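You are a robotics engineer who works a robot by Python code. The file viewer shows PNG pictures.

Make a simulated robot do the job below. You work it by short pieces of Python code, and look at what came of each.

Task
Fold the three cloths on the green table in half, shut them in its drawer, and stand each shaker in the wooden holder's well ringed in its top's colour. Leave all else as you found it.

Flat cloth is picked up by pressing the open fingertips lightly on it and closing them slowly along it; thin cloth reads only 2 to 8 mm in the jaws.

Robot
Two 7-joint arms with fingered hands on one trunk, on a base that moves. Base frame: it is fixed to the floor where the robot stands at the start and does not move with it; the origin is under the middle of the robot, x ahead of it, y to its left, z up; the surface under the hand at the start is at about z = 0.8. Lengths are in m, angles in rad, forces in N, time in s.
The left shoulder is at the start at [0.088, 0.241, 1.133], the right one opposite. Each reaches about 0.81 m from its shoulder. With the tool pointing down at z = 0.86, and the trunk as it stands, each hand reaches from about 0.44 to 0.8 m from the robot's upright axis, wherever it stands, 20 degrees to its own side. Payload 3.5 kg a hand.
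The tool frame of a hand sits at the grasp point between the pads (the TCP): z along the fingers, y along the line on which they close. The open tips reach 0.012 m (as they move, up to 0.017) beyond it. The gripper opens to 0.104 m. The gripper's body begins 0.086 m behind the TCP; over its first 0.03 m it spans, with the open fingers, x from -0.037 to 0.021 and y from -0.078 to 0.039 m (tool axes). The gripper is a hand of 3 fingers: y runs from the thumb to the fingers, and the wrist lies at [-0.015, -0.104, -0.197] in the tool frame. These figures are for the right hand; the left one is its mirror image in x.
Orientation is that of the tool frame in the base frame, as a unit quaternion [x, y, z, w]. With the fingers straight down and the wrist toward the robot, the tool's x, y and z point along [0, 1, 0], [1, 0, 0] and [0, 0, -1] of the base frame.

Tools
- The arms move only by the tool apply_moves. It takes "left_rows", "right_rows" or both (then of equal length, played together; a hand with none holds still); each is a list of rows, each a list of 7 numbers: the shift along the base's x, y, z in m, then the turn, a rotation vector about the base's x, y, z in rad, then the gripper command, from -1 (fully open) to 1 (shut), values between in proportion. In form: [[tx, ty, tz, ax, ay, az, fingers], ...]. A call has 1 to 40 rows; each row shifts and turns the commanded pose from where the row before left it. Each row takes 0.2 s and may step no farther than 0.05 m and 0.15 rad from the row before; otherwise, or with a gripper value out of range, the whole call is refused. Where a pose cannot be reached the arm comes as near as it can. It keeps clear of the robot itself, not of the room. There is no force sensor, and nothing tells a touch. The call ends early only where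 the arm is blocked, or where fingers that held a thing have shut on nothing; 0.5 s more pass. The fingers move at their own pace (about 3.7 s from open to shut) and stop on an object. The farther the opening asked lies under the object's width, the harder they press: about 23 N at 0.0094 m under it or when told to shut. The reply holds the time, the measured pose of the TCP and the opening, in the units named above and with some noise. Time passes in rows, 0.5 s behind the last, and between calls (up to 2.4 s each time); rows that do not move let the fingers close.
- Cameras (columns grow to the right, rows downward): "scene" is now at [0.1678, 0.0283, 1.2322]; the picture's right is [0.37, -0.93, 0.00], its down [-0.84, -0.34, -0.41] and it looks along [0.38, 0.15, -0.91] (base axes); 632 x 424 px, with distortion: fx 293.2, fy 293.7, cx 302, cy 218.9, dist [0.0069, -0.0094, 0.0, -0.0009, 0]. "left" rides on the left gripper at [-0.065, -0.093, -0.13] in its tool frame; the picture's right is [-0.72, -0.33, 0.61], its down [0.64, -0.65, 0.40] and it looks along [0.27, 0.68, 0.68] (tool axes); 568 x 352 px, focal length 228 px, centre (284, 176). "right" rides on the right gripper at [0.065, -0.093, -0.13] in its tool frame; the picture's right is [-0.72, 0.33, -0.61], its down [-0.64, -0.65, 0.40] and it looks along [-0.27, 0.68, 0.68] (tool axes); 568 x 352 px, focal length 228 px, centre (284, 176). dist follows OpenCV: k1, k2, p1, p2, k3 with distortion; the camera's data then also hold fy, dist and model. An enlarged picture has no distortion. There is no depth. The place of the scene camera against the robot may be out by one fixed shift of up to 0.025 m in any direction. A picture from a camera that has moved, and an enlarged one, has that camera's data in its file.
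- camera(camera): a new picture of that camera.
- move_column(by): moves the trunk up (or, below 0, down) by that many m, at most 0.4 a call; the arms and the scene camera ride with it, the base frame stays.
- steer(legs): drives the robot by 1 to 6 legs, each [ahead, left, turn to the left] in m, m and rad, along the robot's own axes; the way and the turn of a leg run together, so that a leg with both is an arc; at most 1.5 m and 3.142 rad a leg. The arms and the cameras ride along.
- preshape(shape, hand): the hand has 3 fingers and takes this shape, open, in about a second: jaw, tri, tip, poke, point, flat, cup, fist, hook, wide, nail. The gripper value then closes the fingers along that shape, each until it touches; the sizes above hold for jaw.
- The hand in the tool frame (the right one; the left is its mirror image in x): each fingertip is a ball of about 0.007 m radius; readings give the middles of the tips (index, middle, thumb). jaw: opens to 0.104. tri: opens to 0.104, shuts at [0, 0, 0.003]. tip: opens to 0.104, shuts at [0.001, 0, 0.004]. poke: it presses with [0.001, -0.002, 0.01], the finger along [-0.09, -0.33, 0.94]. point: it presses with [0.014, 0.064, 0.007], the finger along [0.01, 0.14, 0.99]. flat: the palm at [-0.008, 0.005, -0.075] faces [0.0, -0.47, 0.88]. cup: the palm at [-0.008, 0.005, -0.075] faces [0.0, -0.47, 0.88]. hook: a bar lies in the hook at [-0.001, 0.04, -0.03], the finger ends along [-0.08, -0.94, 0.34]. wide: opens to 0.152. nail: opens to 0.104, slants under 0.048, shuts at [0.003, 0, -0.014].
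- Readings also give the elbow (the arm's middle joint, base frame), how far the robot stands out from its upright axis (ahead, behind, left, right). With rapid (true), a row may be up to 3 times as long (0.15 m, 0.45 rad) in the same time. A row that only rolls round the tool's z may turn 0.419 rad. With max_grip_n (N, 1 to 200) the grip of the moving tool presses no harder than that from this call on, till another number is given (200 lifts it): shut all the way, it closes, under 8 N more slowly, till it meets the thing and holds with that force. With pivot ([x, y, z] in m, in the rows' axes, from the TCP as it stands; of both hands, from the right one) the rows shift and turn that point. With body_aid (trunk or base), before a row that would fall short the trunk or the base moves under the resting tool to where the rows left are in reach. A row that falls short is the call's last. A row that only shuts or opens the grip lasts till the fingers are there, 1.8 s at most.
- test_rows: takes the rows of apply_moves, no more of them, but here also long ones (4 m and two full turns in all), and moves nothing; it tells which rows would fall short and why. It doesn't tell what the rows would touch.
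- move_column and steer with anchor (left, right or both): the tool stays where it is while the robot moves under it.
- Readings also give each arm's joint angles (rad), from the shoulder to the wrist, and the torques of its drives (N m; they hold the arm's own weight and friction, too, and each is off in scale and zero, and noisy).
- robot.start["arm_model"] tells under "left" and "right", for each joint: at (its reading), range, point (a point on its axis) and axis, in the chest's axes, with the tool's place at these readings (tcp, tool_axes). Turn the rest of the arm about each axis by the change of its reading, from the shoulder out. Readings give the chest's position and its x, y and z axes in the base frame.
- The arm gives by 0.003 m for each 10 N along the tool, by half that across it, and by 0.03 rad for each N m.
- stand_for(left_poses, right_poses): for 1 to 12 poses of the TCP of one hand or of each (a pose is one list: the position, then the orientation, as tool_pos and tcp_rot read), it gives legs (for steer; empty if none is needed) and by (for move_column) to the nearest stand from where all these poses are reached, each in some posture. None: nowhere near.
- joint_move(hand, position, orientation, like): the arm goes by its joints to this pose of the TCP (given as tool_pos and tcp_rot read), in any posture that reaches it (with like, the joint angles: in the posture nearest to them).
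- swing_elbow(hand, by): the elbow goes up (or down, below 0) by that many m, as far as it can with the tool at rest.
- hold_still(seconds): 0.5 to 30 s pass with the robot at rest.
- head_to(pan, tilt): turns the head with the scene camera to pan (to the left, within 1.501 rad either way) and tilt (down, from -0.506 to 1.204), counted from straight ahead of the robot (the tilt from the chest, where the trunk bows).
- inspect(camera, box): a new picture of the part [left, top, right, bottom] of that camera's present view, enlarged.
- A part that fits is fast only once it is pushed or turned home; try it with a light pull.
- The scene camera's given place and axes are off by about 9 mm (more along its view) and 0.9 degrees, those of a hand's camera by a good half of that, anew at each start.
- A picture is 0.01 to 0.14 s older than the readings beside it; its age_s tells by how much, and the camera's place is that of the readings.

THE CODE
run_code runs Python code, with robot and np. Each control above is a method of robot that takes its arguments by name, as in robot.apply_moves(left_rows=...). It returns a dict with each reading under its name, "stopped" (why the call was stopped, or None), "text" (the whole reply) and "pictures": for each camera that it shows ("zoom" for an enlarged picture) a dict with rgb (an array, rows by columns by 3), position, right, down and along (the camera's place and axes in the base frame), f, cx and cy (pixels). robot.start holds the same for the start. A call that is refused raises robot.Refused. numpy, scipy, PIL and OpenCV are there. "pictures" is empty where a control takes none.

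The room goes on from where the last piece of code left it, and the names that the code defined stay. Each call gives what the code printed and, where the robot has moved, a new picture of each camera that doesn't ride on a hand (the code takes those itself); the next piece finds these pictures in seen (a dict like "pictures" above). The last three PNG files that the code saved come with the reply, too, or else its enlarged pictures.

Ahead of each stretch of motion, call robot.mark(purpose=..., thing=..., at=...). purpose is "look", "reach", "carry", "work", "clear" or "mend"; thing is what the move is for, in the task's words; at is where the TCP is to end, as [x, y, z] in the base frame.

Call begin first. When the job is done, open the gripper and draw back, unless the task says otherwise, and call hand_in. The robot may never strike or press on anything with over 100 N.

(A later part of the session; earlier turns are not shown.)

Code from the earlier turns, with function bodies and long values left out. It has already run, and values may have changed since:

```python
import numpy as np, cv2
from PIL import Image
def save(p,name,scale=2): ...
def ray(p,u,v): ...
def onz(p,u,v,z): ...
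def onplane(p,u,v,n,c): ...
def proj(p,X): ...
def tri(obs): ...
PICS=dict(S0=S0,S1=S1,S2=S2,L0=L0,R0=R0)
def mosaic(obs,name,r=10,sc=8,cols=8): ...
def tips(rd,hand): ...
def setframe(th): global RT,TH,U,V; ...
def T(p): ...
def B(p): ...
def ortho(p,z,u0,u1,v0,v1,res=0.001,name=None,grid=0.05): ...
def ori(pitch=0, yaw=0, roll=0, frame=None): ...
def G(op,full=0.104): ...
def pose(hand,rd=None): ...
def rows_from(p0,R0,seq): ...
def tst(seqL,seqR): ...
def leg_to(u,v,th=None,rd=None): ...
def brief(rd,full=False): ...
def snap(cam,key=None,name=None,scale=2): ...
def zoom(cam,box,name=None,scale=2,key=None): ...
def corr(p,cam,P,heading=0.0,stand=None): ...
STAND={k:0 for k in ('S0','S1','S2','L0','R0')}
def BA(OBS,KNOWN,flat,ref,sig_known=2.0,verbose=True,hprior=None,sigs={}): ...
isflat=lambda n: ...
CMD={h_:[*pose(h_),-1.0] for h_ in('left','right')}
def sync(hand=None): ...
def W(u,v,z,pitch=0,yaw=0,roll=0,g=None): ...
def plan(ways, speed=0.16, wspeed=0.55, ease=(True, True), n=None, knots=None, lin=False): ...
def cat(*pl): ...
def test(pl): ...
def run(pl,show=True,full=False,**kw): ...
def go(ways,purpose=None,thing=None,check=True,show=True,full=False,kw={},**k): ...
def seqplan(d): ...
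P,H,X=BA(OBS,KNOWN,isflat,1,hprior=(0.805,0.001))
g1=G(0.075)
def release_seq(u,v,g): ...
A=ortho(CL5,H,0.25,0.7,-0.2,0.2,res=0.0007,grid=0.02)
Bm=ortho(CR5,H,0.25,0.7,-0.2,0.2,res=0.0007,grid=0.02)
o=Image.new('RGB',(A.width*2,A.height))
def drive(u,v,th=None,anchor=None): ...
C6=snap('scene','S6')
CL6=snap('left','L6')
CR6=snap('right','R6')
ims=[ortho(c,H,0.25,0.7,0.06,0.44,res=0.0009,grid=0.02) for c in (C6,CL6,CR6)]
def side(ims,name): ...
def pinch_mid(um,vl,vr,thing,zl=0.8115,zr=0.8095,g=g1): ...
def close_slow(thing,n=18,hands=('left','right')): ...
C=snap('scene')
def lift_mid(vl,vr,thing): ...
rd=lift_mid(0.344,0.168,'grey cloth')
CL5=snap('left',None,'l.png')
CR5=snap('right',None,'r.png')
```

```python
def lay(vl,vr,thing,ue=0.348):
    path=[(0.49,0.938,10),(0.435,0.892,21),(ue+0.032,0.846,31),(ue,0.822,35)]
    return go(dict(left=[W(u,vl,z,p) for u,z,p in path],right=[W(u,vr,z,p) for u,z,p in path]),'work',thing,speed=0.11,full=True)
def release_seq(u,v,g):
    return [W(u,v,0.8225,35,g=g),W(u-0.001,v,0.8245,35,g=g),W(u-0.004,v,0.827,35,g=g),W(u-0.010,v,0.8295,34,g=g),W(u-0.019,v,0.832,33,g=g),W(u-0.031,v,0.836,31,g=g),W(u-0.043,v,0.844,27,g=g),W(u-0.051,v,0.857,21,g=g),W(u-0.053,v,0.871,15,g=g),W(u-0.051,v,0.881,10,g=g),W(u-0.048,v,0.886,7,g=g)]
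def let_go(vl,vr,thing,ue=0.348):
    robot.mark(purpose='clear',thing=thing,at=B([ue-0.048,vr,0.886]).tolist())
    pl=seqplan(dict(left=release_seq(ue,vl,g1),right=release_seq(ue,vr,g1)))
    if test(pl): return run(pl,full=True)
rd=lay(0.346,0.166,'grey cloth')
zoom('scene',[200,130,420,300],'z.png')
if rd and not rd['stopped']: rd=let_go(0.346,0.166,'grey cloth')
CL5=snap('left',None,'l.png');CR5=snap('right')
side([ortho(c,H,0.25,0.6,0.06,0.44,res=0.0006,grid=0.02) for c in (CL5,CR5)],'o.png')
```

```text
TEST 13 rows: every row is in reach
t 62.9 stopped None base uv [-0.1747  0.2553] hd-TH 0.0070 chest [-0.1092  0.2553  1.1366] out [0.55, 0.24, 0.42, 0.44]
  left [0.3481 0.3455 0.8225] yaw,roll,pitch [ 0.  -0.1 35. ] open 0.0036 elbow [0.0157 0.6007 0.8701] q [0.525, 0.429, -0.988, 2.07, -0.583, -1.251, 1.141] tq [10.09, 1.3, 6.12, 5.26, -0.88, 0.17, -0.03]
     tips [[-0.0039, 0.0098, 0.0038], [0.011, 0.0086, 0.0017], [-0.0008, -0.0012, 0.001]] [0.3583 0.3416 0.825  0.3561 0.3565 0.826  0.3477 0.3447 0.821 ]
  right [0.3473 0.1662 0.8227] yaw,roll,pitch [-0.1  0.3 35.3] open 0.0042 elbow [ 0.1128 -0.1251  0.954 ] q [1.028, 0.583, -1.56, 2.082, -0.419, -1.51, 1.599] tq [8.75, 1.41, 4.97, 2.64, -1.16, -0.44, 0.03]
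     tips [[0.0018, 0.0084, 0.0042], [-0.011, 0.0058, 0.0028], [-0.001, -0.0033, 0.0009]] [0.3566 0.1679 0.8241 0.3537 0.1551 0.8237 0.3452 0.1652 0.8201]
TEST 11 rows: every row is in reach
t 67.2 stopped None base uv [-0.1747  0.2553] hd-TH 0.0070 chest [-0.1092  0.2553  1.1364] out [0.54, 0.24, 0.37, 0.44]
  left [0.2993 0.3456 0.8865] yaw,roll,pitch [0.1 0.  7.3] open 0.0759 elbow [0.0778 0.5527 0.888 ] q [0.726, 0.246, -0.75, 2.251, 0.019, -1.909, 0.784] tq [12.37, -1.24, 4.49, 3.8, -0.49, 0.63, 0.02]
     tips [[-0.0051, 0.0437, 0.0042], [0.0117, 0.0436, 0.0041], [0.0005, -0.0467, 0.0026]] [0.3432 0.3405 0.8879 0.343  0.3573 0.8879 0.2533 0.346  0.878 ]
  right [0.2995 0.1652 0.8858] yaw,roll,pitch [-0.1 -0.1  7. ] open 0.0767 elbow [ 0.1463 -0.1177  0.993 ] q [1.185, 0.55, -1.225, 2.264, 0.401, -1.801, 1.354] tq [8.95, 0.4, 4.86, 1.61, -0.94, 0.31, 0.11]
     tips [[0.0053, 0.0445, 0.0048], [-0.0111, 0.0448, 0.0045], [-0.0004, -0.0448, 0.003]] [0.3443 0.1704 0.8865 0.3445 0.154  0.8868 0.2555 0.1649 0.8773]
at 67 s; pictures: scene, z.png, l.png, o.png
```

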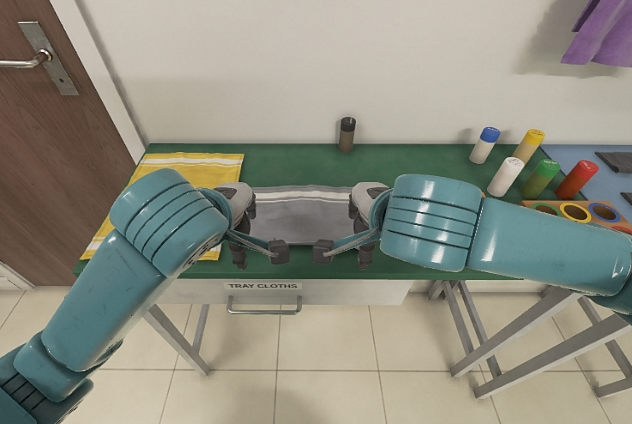

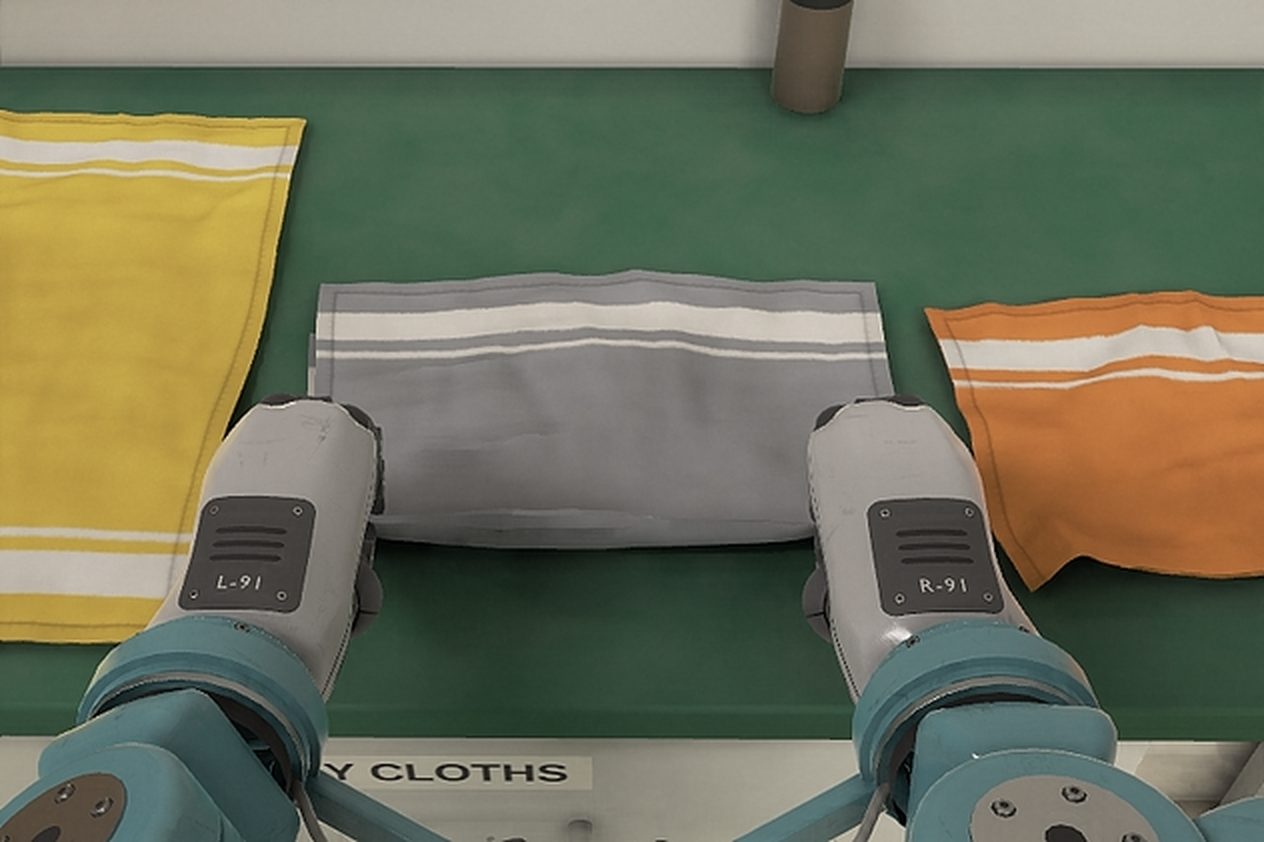

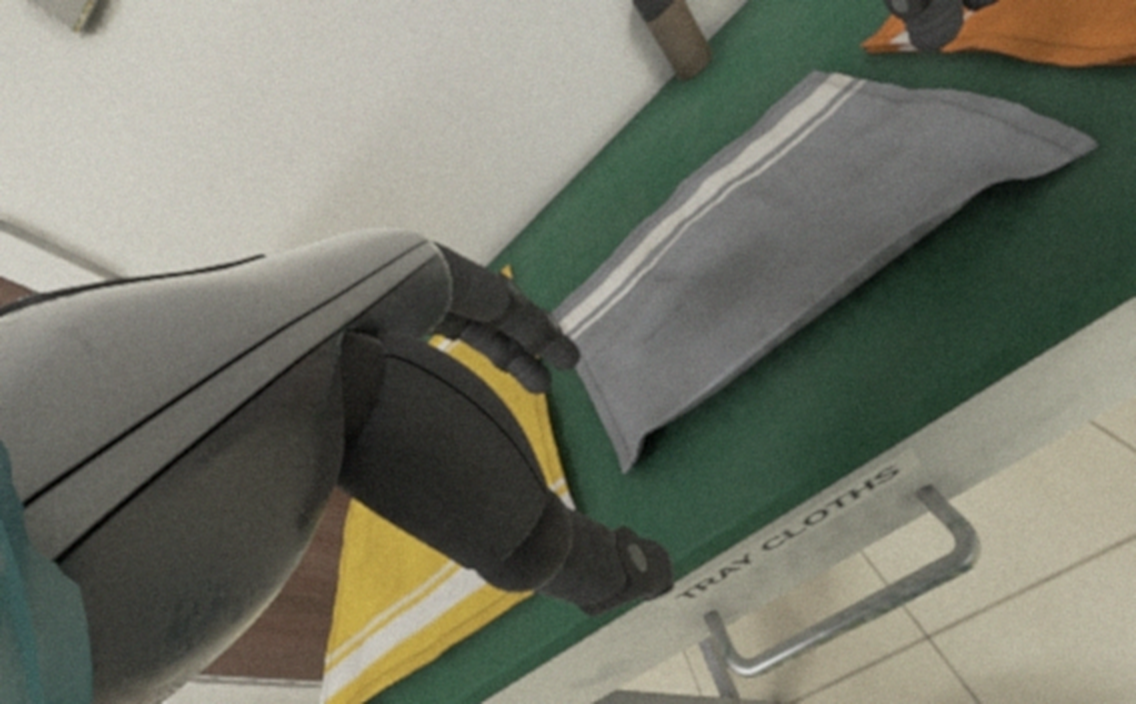

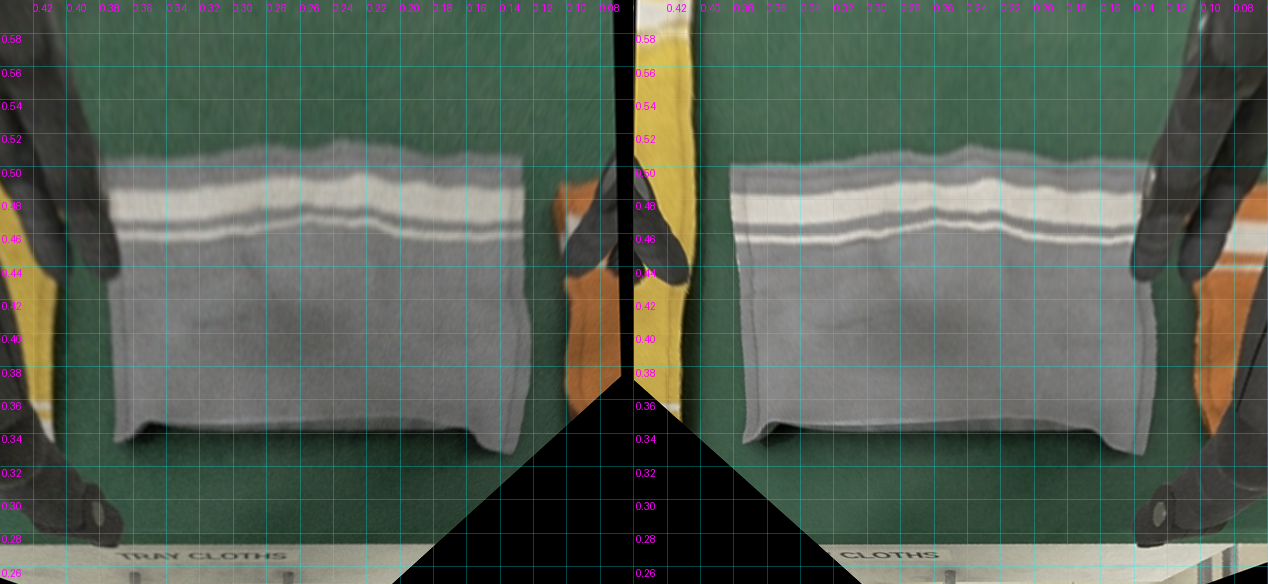

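```python
STAND.update(Sh6=2,Lh6=2)
CSh=zoom('scene',[205,270,325,330],None,key='Sh6');CLh=snap('left','Lh6')
robot.mark(purpose='reach',thing='yellow cloth',at=B([0.30,0.44,0.886]).tolist())
rd=drive(-0.175,0.531)
STAND.update(S7=3,L7=3,R7=3)
C7=snap('scene','S7');CL7=snap('left','L7');CR7=snap('right','R7')
side([ortho(c,H,0.25,0.7,0.34,0.72,res=0.0009,grid=0.02) for c in (C7,CL7,CR7)],'o.png')
```

```text
t 69.5 stopped None base uv [-0.1783  0.5319] hd-TH 0.0070 chest [-0.1105  0.5299  1.1364] out [0.54, 0.24, 0.37, 0.44]
  left [0.2984 0.6198 0.8862] yaw,roll,pitch [0.1 0.  7.3] open 0.0759 elbow [0.0767 0.8261 0.888 ] q [0.726, 0.248, -0.75, 2.251, 0.019, -1.908, 0.784] tq [12.64, -1.08, 4.5, 3.83, -0.45, 0.66, 0.03]
  right [0.2978 0.4396 0.8862] yaw,roll,pitch [-0.3 -0.1  7. ] open 0.0767 elbow [0.1448 0.1566 0.993 ] q [1.185, 0.548, -1.225, 2.264, 0.401, -1.803, 1.354] tq [9.04, 0.55, 5.2, 1.99, -0.87, 0.22, 0.07]
at 69 s; pictures: scene, o.png
```

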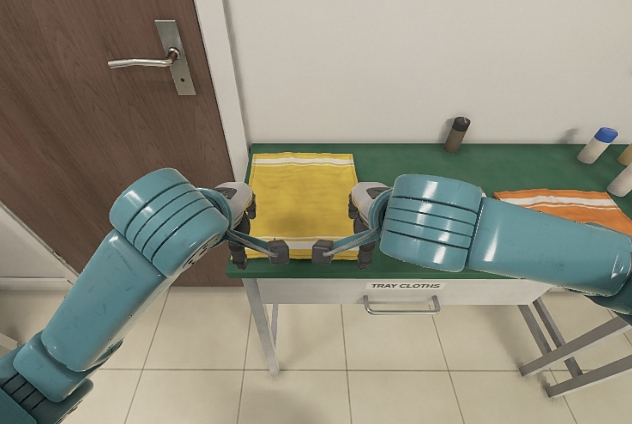

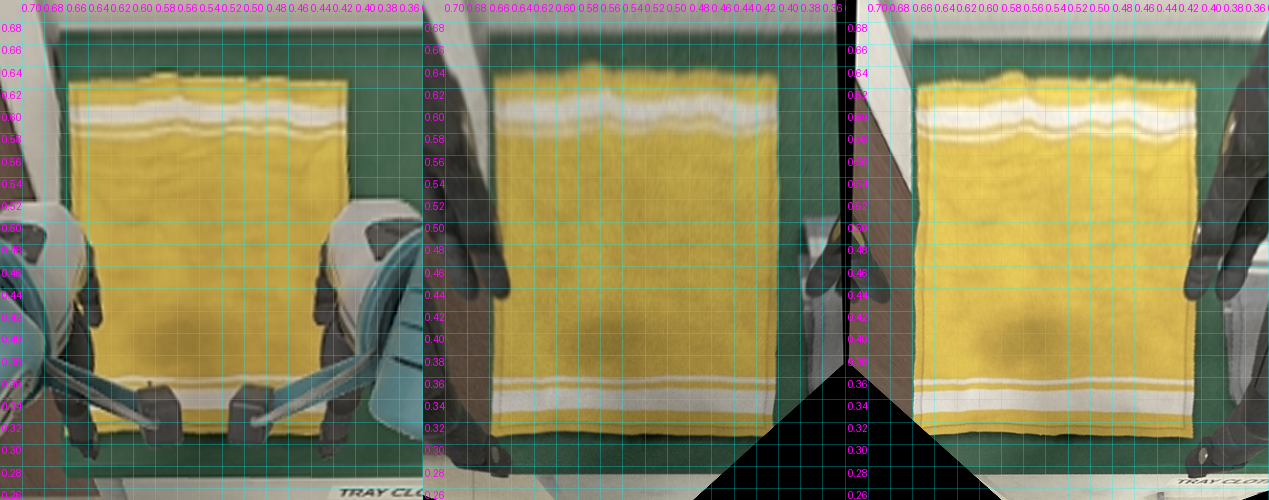

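```python
def pinch_mid(um,vl,vr,thing,zl=0.8115,zr=0.8095,g=g1,pt=0.0):
    pl=plan(dict(left=[W(um-0.045,vl,0.865,1.5,g=g),W(um,vl,0.828,pt,g=g)],right=[W(um-0.045,vr,0.865,1.5,g=g),W(um,vr,0.826,pt,g=g)]),speed=0.15,ease=(True,True))
    d={'left':pl['left'][1]+[W(um,vl,zl+dz,pt,g=g) for dz in(0.009,0.003,0)],'right':pl['right'][1]+[W(um,vr,zr+dz,pt,g=g) for dz in(0.009,0.003,0)]}
    pl=seqplan(d)
    if not test(pl): return
    robot.mark(purpose='reach',thing=thing,at=B([um,vr,zr]).tolist())
    return run(pl,full=True)
rd=pinch_mid(0.468,0.619,0.443,'yellow cloth',pt=0.1)
if rd and not rd['stopped']:
    rd=close_slow('yellow cloth')
C=snap('scene');CL5=snap('left',None,'l.png');zoom('scene',[200,130,420,280],'z.png');ortho(C,H,0.25,0.7,0.34,0.72,res=0.0007,grid=0.02,name='o.png')
```

```text
TEST 12 rows: every row is in reach
t 72.3 stopped None base uv [-0.1783  0.5324] hd-TH 0.0070 chest [-0.1112  0.5303  1.1366] out [0.72, 0.24, 0.34, 0.38]
  left [0.468  0.6193 0.8136] yaw,roll,pitch [0.1 0.1 0.3] open 0.0756 elbow [0.1459 0.7988 0.948 ] q [1.033, 0.154, -0.764, 1.335, 0.25, -1.374, 0.693] tq [16.72, -1.59, 4.28, 3.25, 0.01, 0.24, -0.02]
     tips [[-0.0051, 0.0437, 0.0042], [0.0103, 0.0444, 0.0033], [0.0005, -0.0467, 0.0026]] [0.5117 0.6143 0.8096 0.5124 0.6297 0.8106 0.4213 0.6197 0.8107]
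  right [0.4684 0.4431 0.812 ] yaw,roll,pitch [-0.1 -0.2  0.3] open 0.0764 elbow [0.1757 0.2218 1.001 ] q [1.264, 0.321, -1.196, 1.346, 0.534, -1.264, 0.986] tq [11.1, -0.41, 3.99, 1.6, -0.09, 0.2, 0.04]
     tips [[0.0053, 0.0445, 0.0048], [-0.0117, 0.0439, 0.0034], [-0.0001, -0.0467, 0.0031]] [0.5129 0.4483 0.8074 0.5123 0.4313 0.8089 0.4217 0.4431 0.8087]
t 80.5 stopped None base uv [-0.1783  0.5324] hd-TH 0.0070 chest [-0.1111  0.5302  1.1365] out [0.7, 0.24, 0.34, 0.38]
  left [0.4674 0.6179 0.8143] yaw,roll,pitch [ 0.  -0.1  0.1] open 0.0064 elbow [0.1459 0.7988 0.948 ] q [1.035, 0.152, -0.764, 1.335, 0.255, -1.375, 0.691] tq [16.19, 0.83, 4.57, 2.61, -0.5, -0.17, -0.13]
     tips [[-0.0055, 0.0091, 0.0029], [0.0114, 0.0071, 0.0028], [-0.0002, -0.0055, -0.0006]] [0.4765 0.6124 0.8114 0.4745 0.6293 0.8115 0.4619 0.6177 0.8149]
  right [0.468  0.4442 0.8114] yaw,roll,pitch [ 0.1 -0.   0.3] open 0.0104 elbow [0.1747 0.2215 1.001 ] q [1.262, 0.321, -1.196, 1.347, 0.532, -1.262, 0.988] tq [11.18, 0.95, 4.05, 1.12, -0.36, -0.28, -0.07]
     tips [[0.0046, 0.012, 0.0028], [-0.0113, 0.011, 0.0027], [0.0012, -0.0023, -0.0012]] [0.48   0.4488 0.8087 0.479  0.4329 0.8088 0.4657 0.4454 0.8126]
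at 80 s; pictures: scene, l.png, z.png, o.png
```

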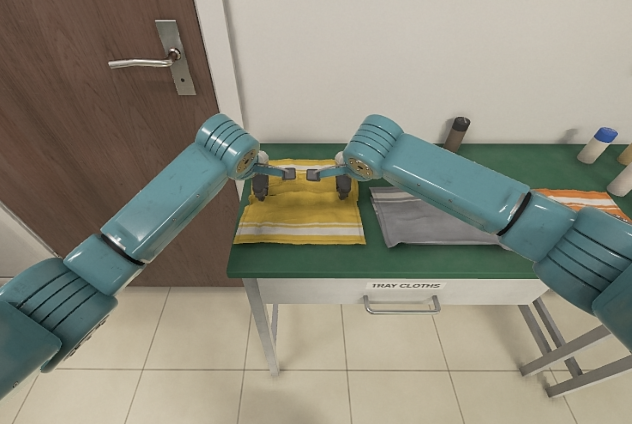

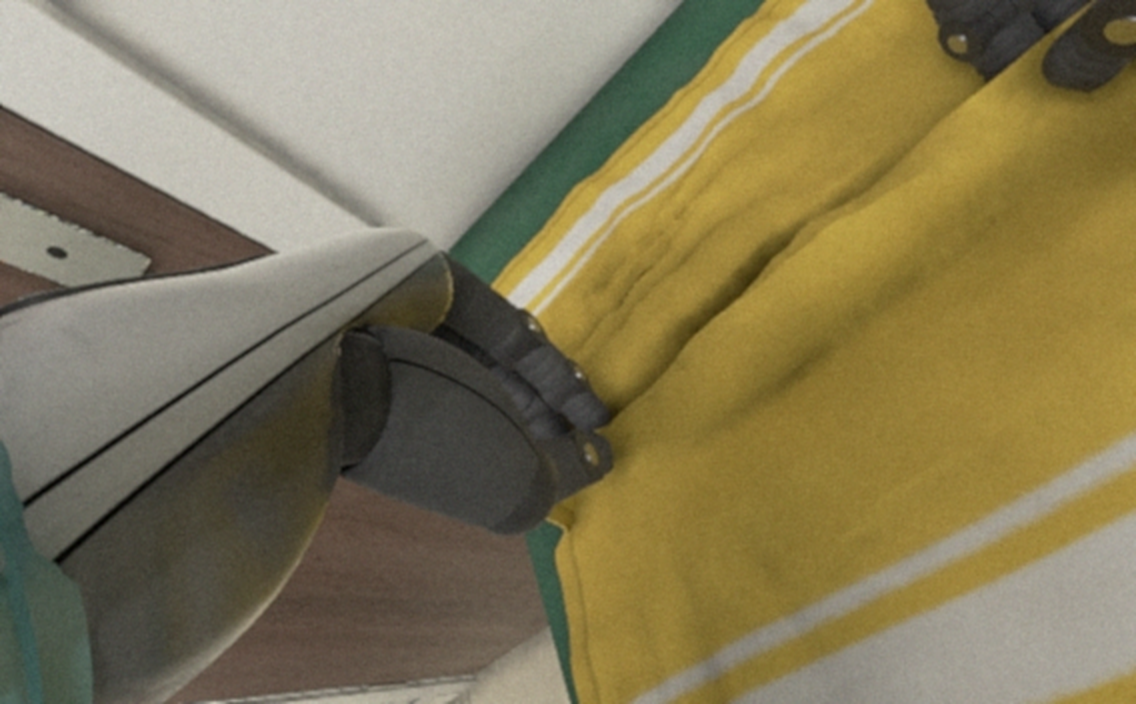

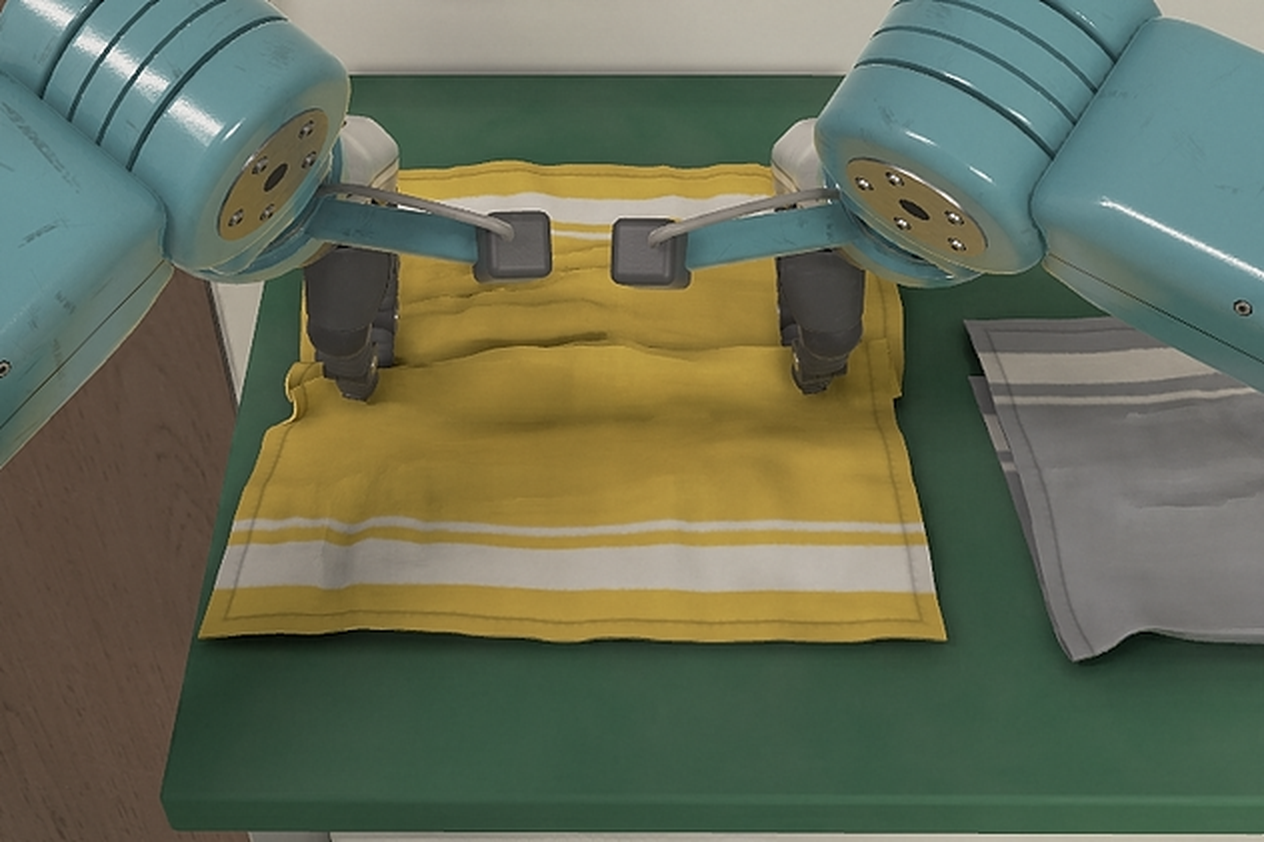

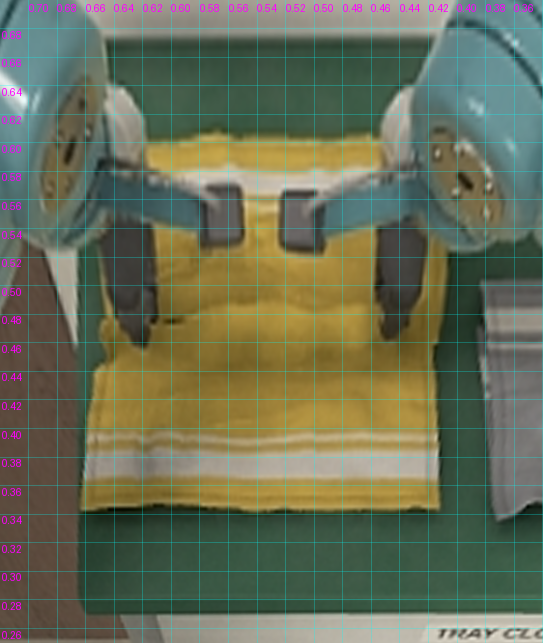

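```python
rd=lift_mid(0.618,0.443,'yellow cloth')
CL5=snap('left',None,'l.png');zoom('scene',[200,70,420,280],'z.png')
```

```text
TEST 11 rows: every row is in reach
t 83.2 stopped None base uv [-0.1783  0.5324] hd-TH 0.0070 chest [-0.1102  0.5302  1.1362] out [0.76, 0.24, 0.31, 0.35]
  left [0.5317 0.6199 0.9681] yaw,roll,pitch [-0.1 -0.   2.9] open 0.0045 elbow [0.1981 0.7684 1.047 ] q [1.401, 0.042, -0.658, 1.072, 0.344, -1.473, 0.538] tq [21.98, 0.29, 4.83, 3.96, -0.74, 0.56, 0.01]
     tips [[-0.0019, 0.0089, 0.0043], [0.0114, 0.0071, 0.0028], [0.0012, -0.0053, 0.0006]] [0.5408 0.618  0.9643 0.539  0.6313 0.9657 0.5265 0.6211 0.9672]
  right [0.5319 0.4422 0.9681] yaw,roll,pitch [0.2 0.  2.8] open 0.0101 elbow [0.2088 0.2558 1.088 ] q [1.569, 0.204, -1.075, 1.091, 0.696, -1.363, 0.757] tq [14.69, 1.18, 4.55, 1.75, -1.03, 0.31, 0.08]
     tips [[0.0046, 0.012, 0.0028], [-0.0113, 0.011, 0.0027], [0.0012, -0.0023, -0.0012]] [0.5441 0.4468 0.9659 0.5431 0.4309 0.9659 0.5296 0.4434 0.9692]
at 85 s; pictures: scene, l.png, z.png
```

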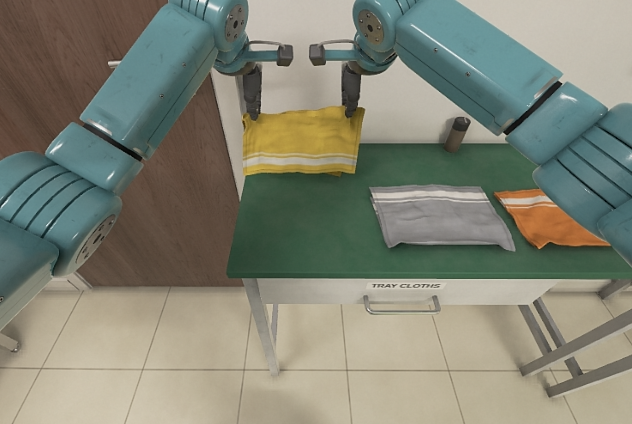

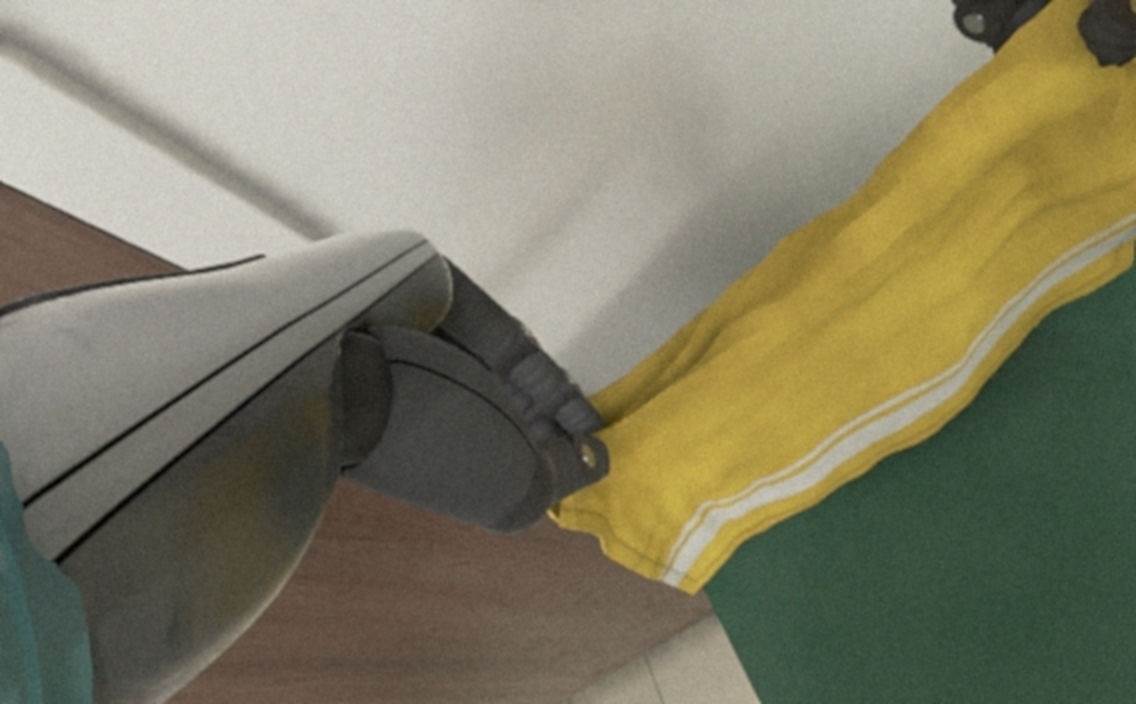

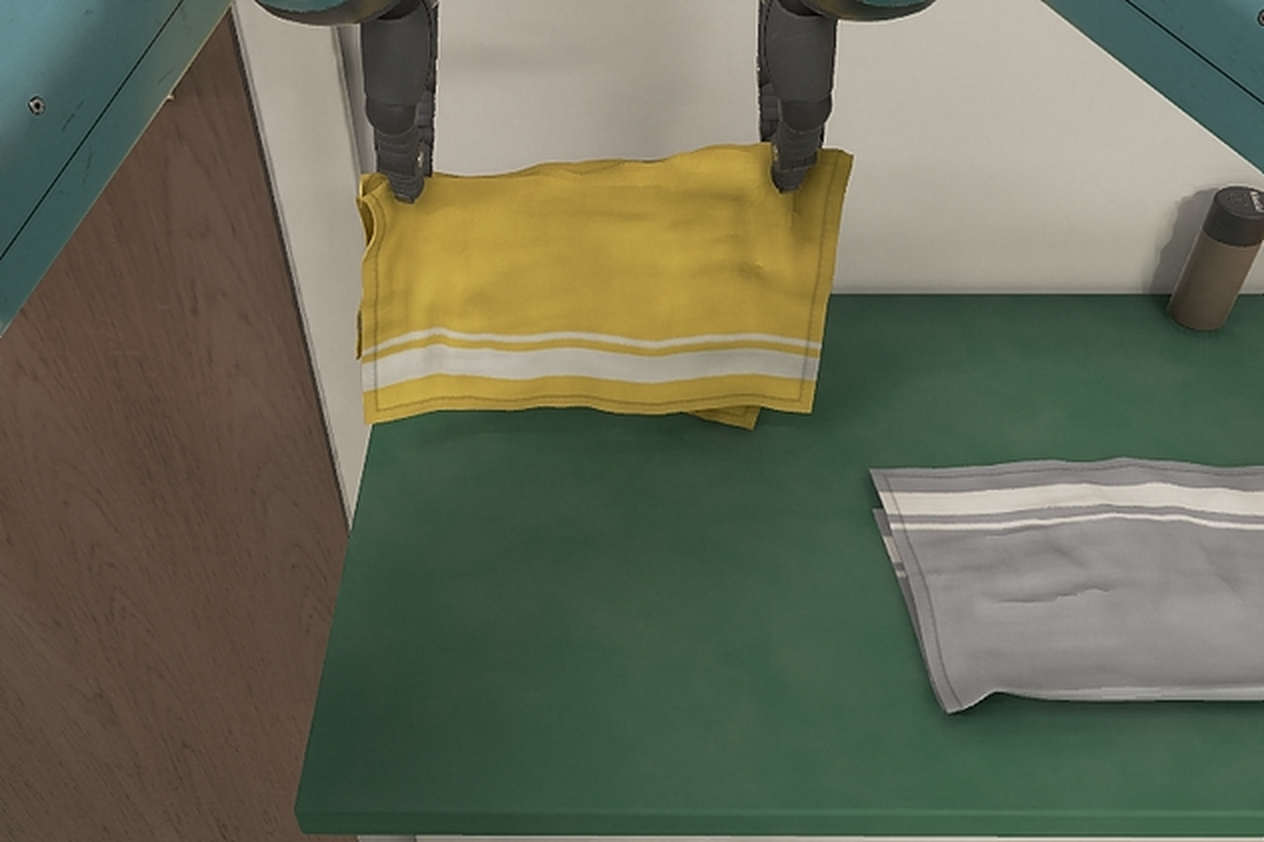

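```python
rd=lay(0.613,0.432,'yellow cloth',ue=0.348)
zoom('scene',[200,130,420,300],'z.png')
if rd and not rd['stopped']: rd=let_go(0.613,0.432,'yellow cloth')
CL5=snap('left',None,'l.png');CR5=snap('right')
side([ortho(c,H,0.25,0.6,0.34,0.72,res=0.0006,grid=0.02) for c in (CL5,CR5)],'o.png')
```

```text
TEST 13 rows: every row is in reach
t 88.9 stopped None base uv [-0.1782  0.5323] hd-TH 0.0070 chest [-0.1104  0.5301  1.1367] out [0.55, 0.24, 0.41, 0.45]
  left [0.3477 0.6125 0.8228] yaw,roll,pitch [-0.4  0.1 34.9] open 0.0045 elbow [0.0219 0.8716 0.871 ] q [0.552, 0.417, -1.016, 2.056, -0.579, -1.269, 1.148] tq [10.01, 1.28, 6.01, 4.03, -1.03, -0.25, -0.08]
     tips [[-0.0019, 0.0089, 0.0043], [0.0114, 0.0071, 0.0028], [0.0012, -0.0053, 0.0006]] [0.3574 0.6105 0.8244 0.3552 0.6238 0.8246 0.3437 0.6137 0.8193]
  right [0.3469 0.4329 0.8224] yaw,roll,pitch [ 0.1  0.  35. ] open 0.0101 elbow [0.0931 0.1434 0.94  ] q [0.929, 0.602, -1.445, 2.093, -0.447, -1.454, 1.515] tq [8.09, 2.01, 4.65, 2.45, -1.12, -0.8, -0.01]
     tips [[0.0046, 0.012, 0.0028], [-0.0113, 0.011, 0.0027], [0.0012, -0.0023, -0.0012]] [0.3583 0.4375 0.827  0.3575 0.4216 0.8265 0.3443 0.4341 0.8221]
TEST 11 rows: every row is in reach
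t 92.6 stopped None base uv [-0.1783  0.5324] hd-TH 0.0070 chest [-0.1103  0.5302  1.1361] out [0.55, 0.24, 0.36, 0.44]
  left [0.2998 0.6132 0.8869] yaw,roll,pitch [-0.3 -0.   6.9] open 0.0753 elbow [0.0818 0.8237 0.89  ] q [0.747, 0.237, -0.768, 2.234, 0.03, -1.911, 0.798] tq [12.52, -1.04, 4.25, 3.87, -0.56, 0.69, 0.04]
     tips [[-0.006, 0.045, 0.0039], [0.0112, 0.044, 0.0037], [-0.0005, -0.0459, 0.0031]] [0.3449 0.607  0.8885 0.344  0.6242 0.8885 0.2546 0.6129 0.8783]
  right [0.2999 0.4324 0.8861] yaw,roll,pitch [-0.  -0.   7.1] open 0.0742 elbow [0.1328 0.1574 0.974 ] q [1.091, 0.545, -1.121, 2.271, 0.358, -1.813, 1.257] tq [9.62, 0.36, 4.96, 1.96, -0.72, 0.42, -0.01]
     tips [[0.0055, 0.0448, 0.0035], [-0.0115, 0.0441, 0.0043], [0.0, -0.0464, 0.0026]] [0.3448 0.4379 0.8882 0.3442 0.4209 0.8873 0.2542 0.4324 0.8778]
at 93 s; pictures: scene, z.png, l.png, o.png
```

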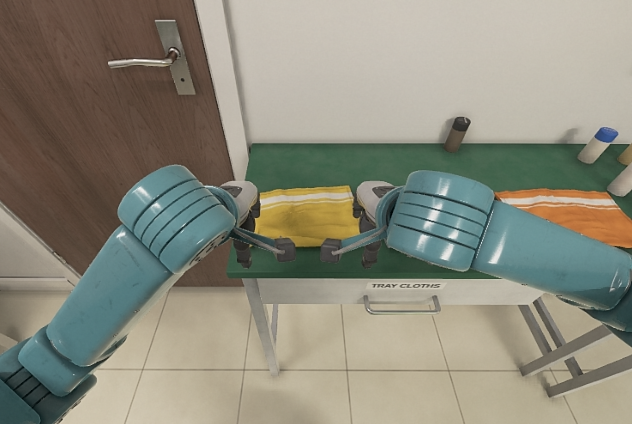

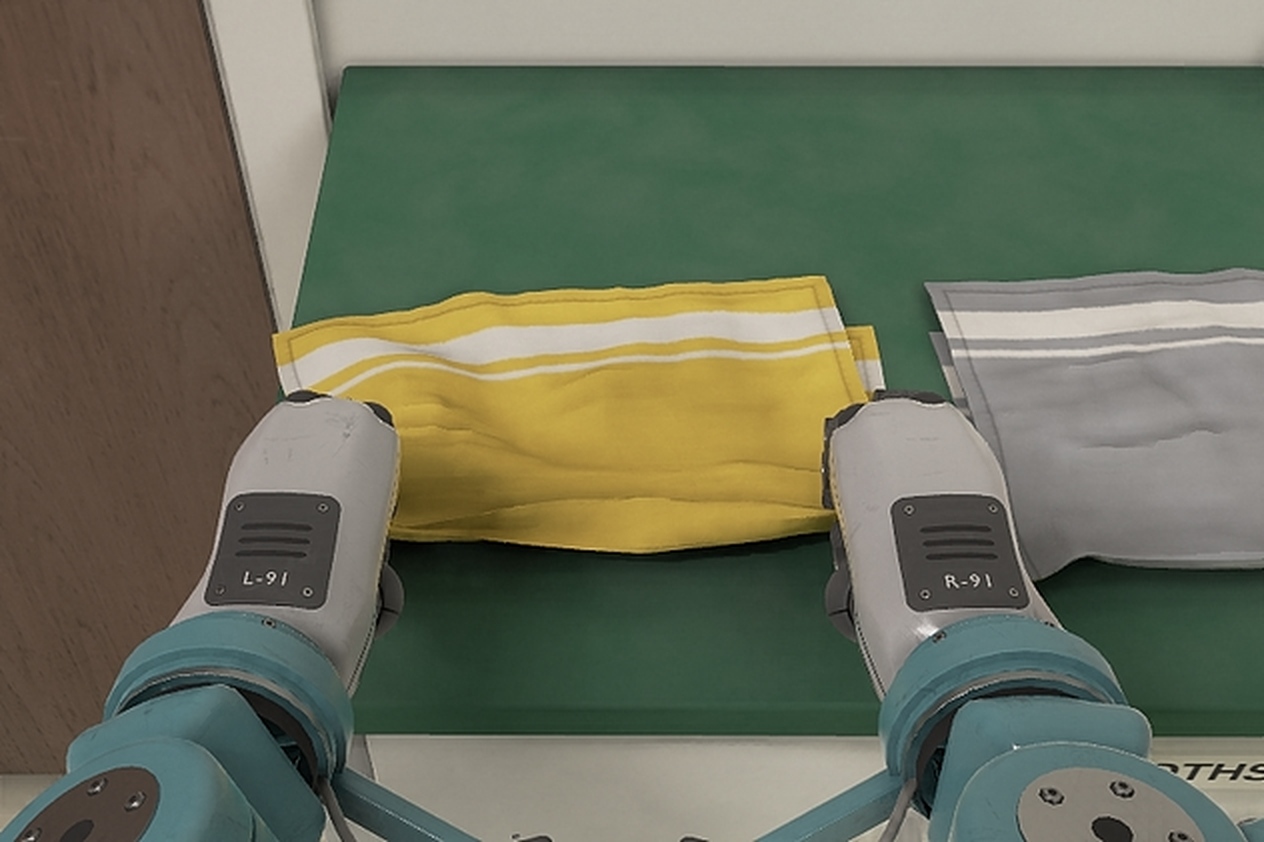

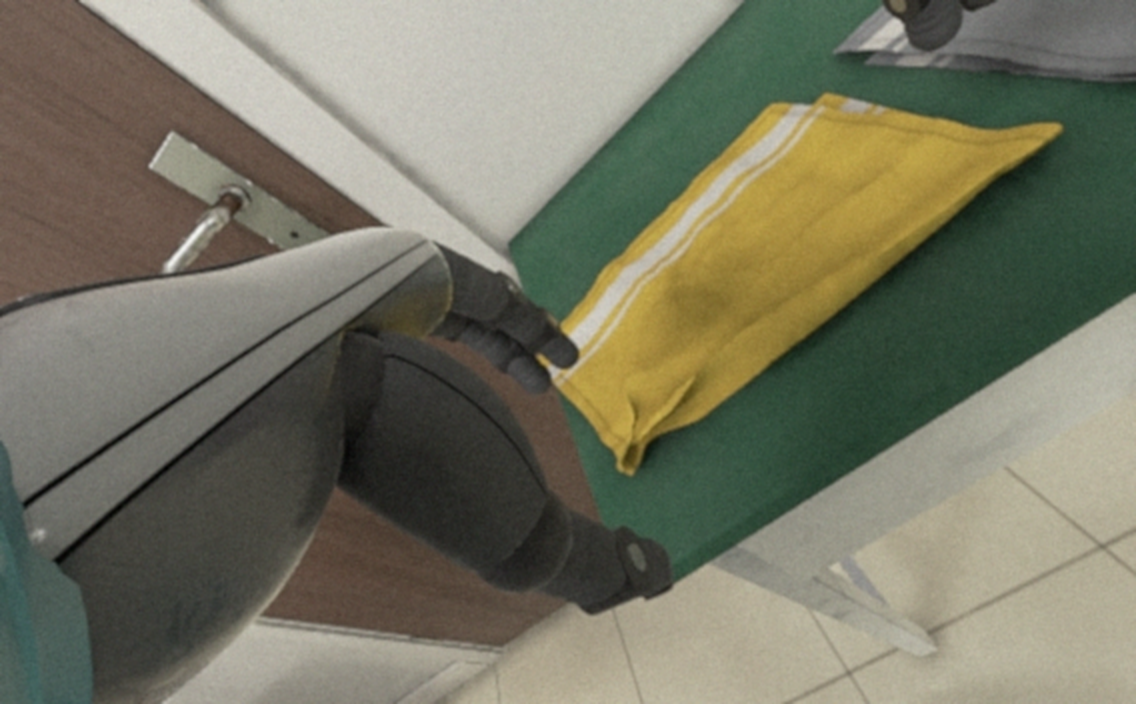

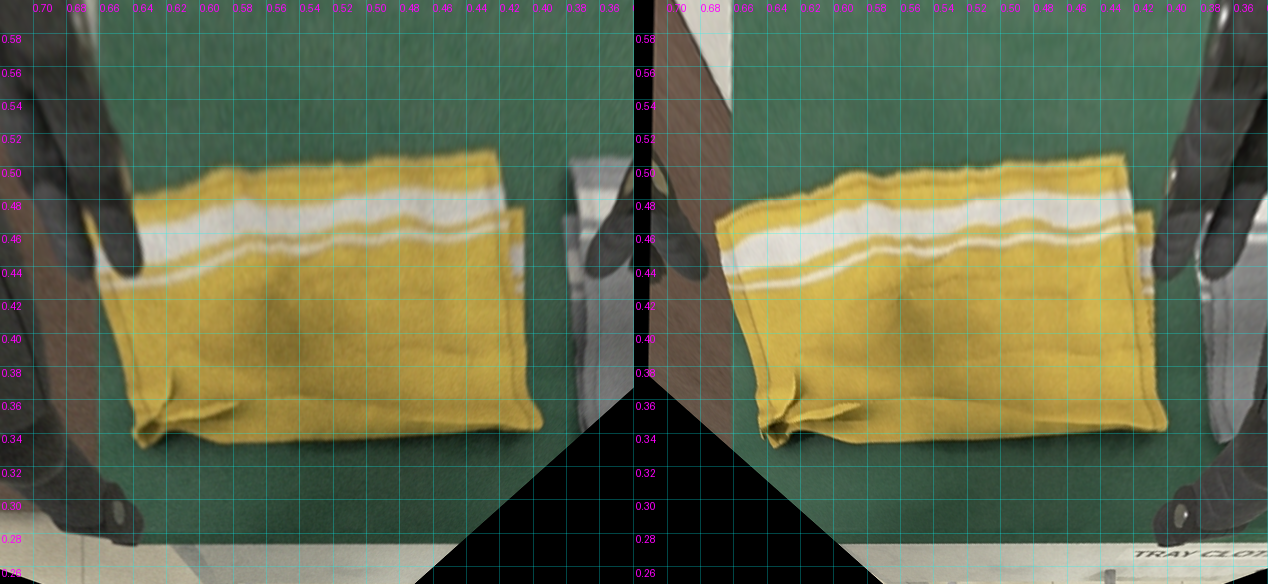

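```python
zoom('left',[270,160,390,250],'z1.png',2);zoom('right',[20,30,180,130],'z2.png',2)
```

```text
at 93 s; pictures: z1.png, z2.png
```

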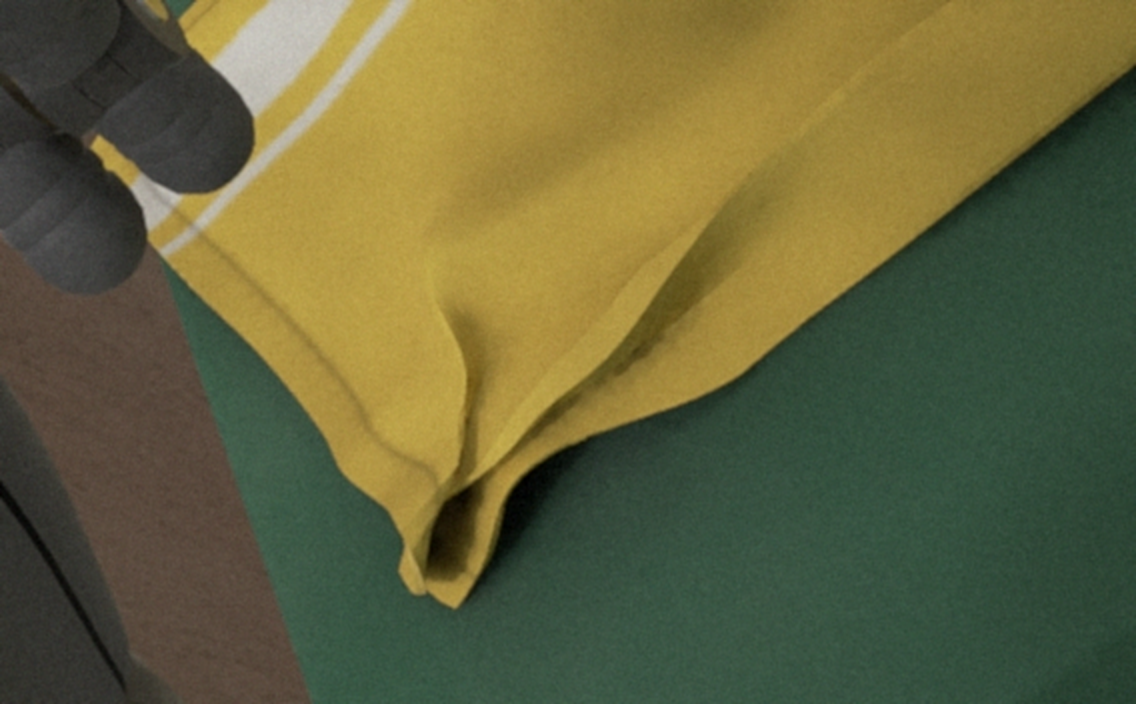

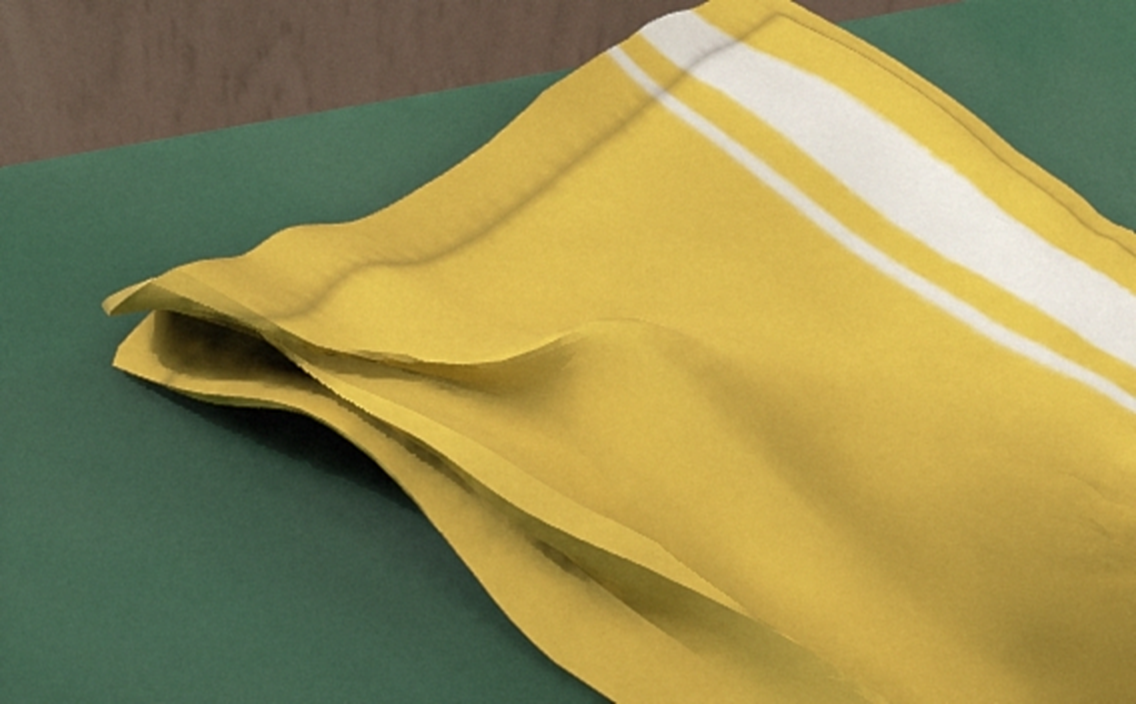

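```python
STAND.update(Sh7=3)
CSh7=zoom('scene',[340,270,460,330],'z2.png',2,key='Sh7')
save(PICS['Sh6'],'z1.png',2);save(PICS['Lh6'],'l.png',2)
```

```text
at 93 s; pictures: z2.png, z1.png, l.png
```

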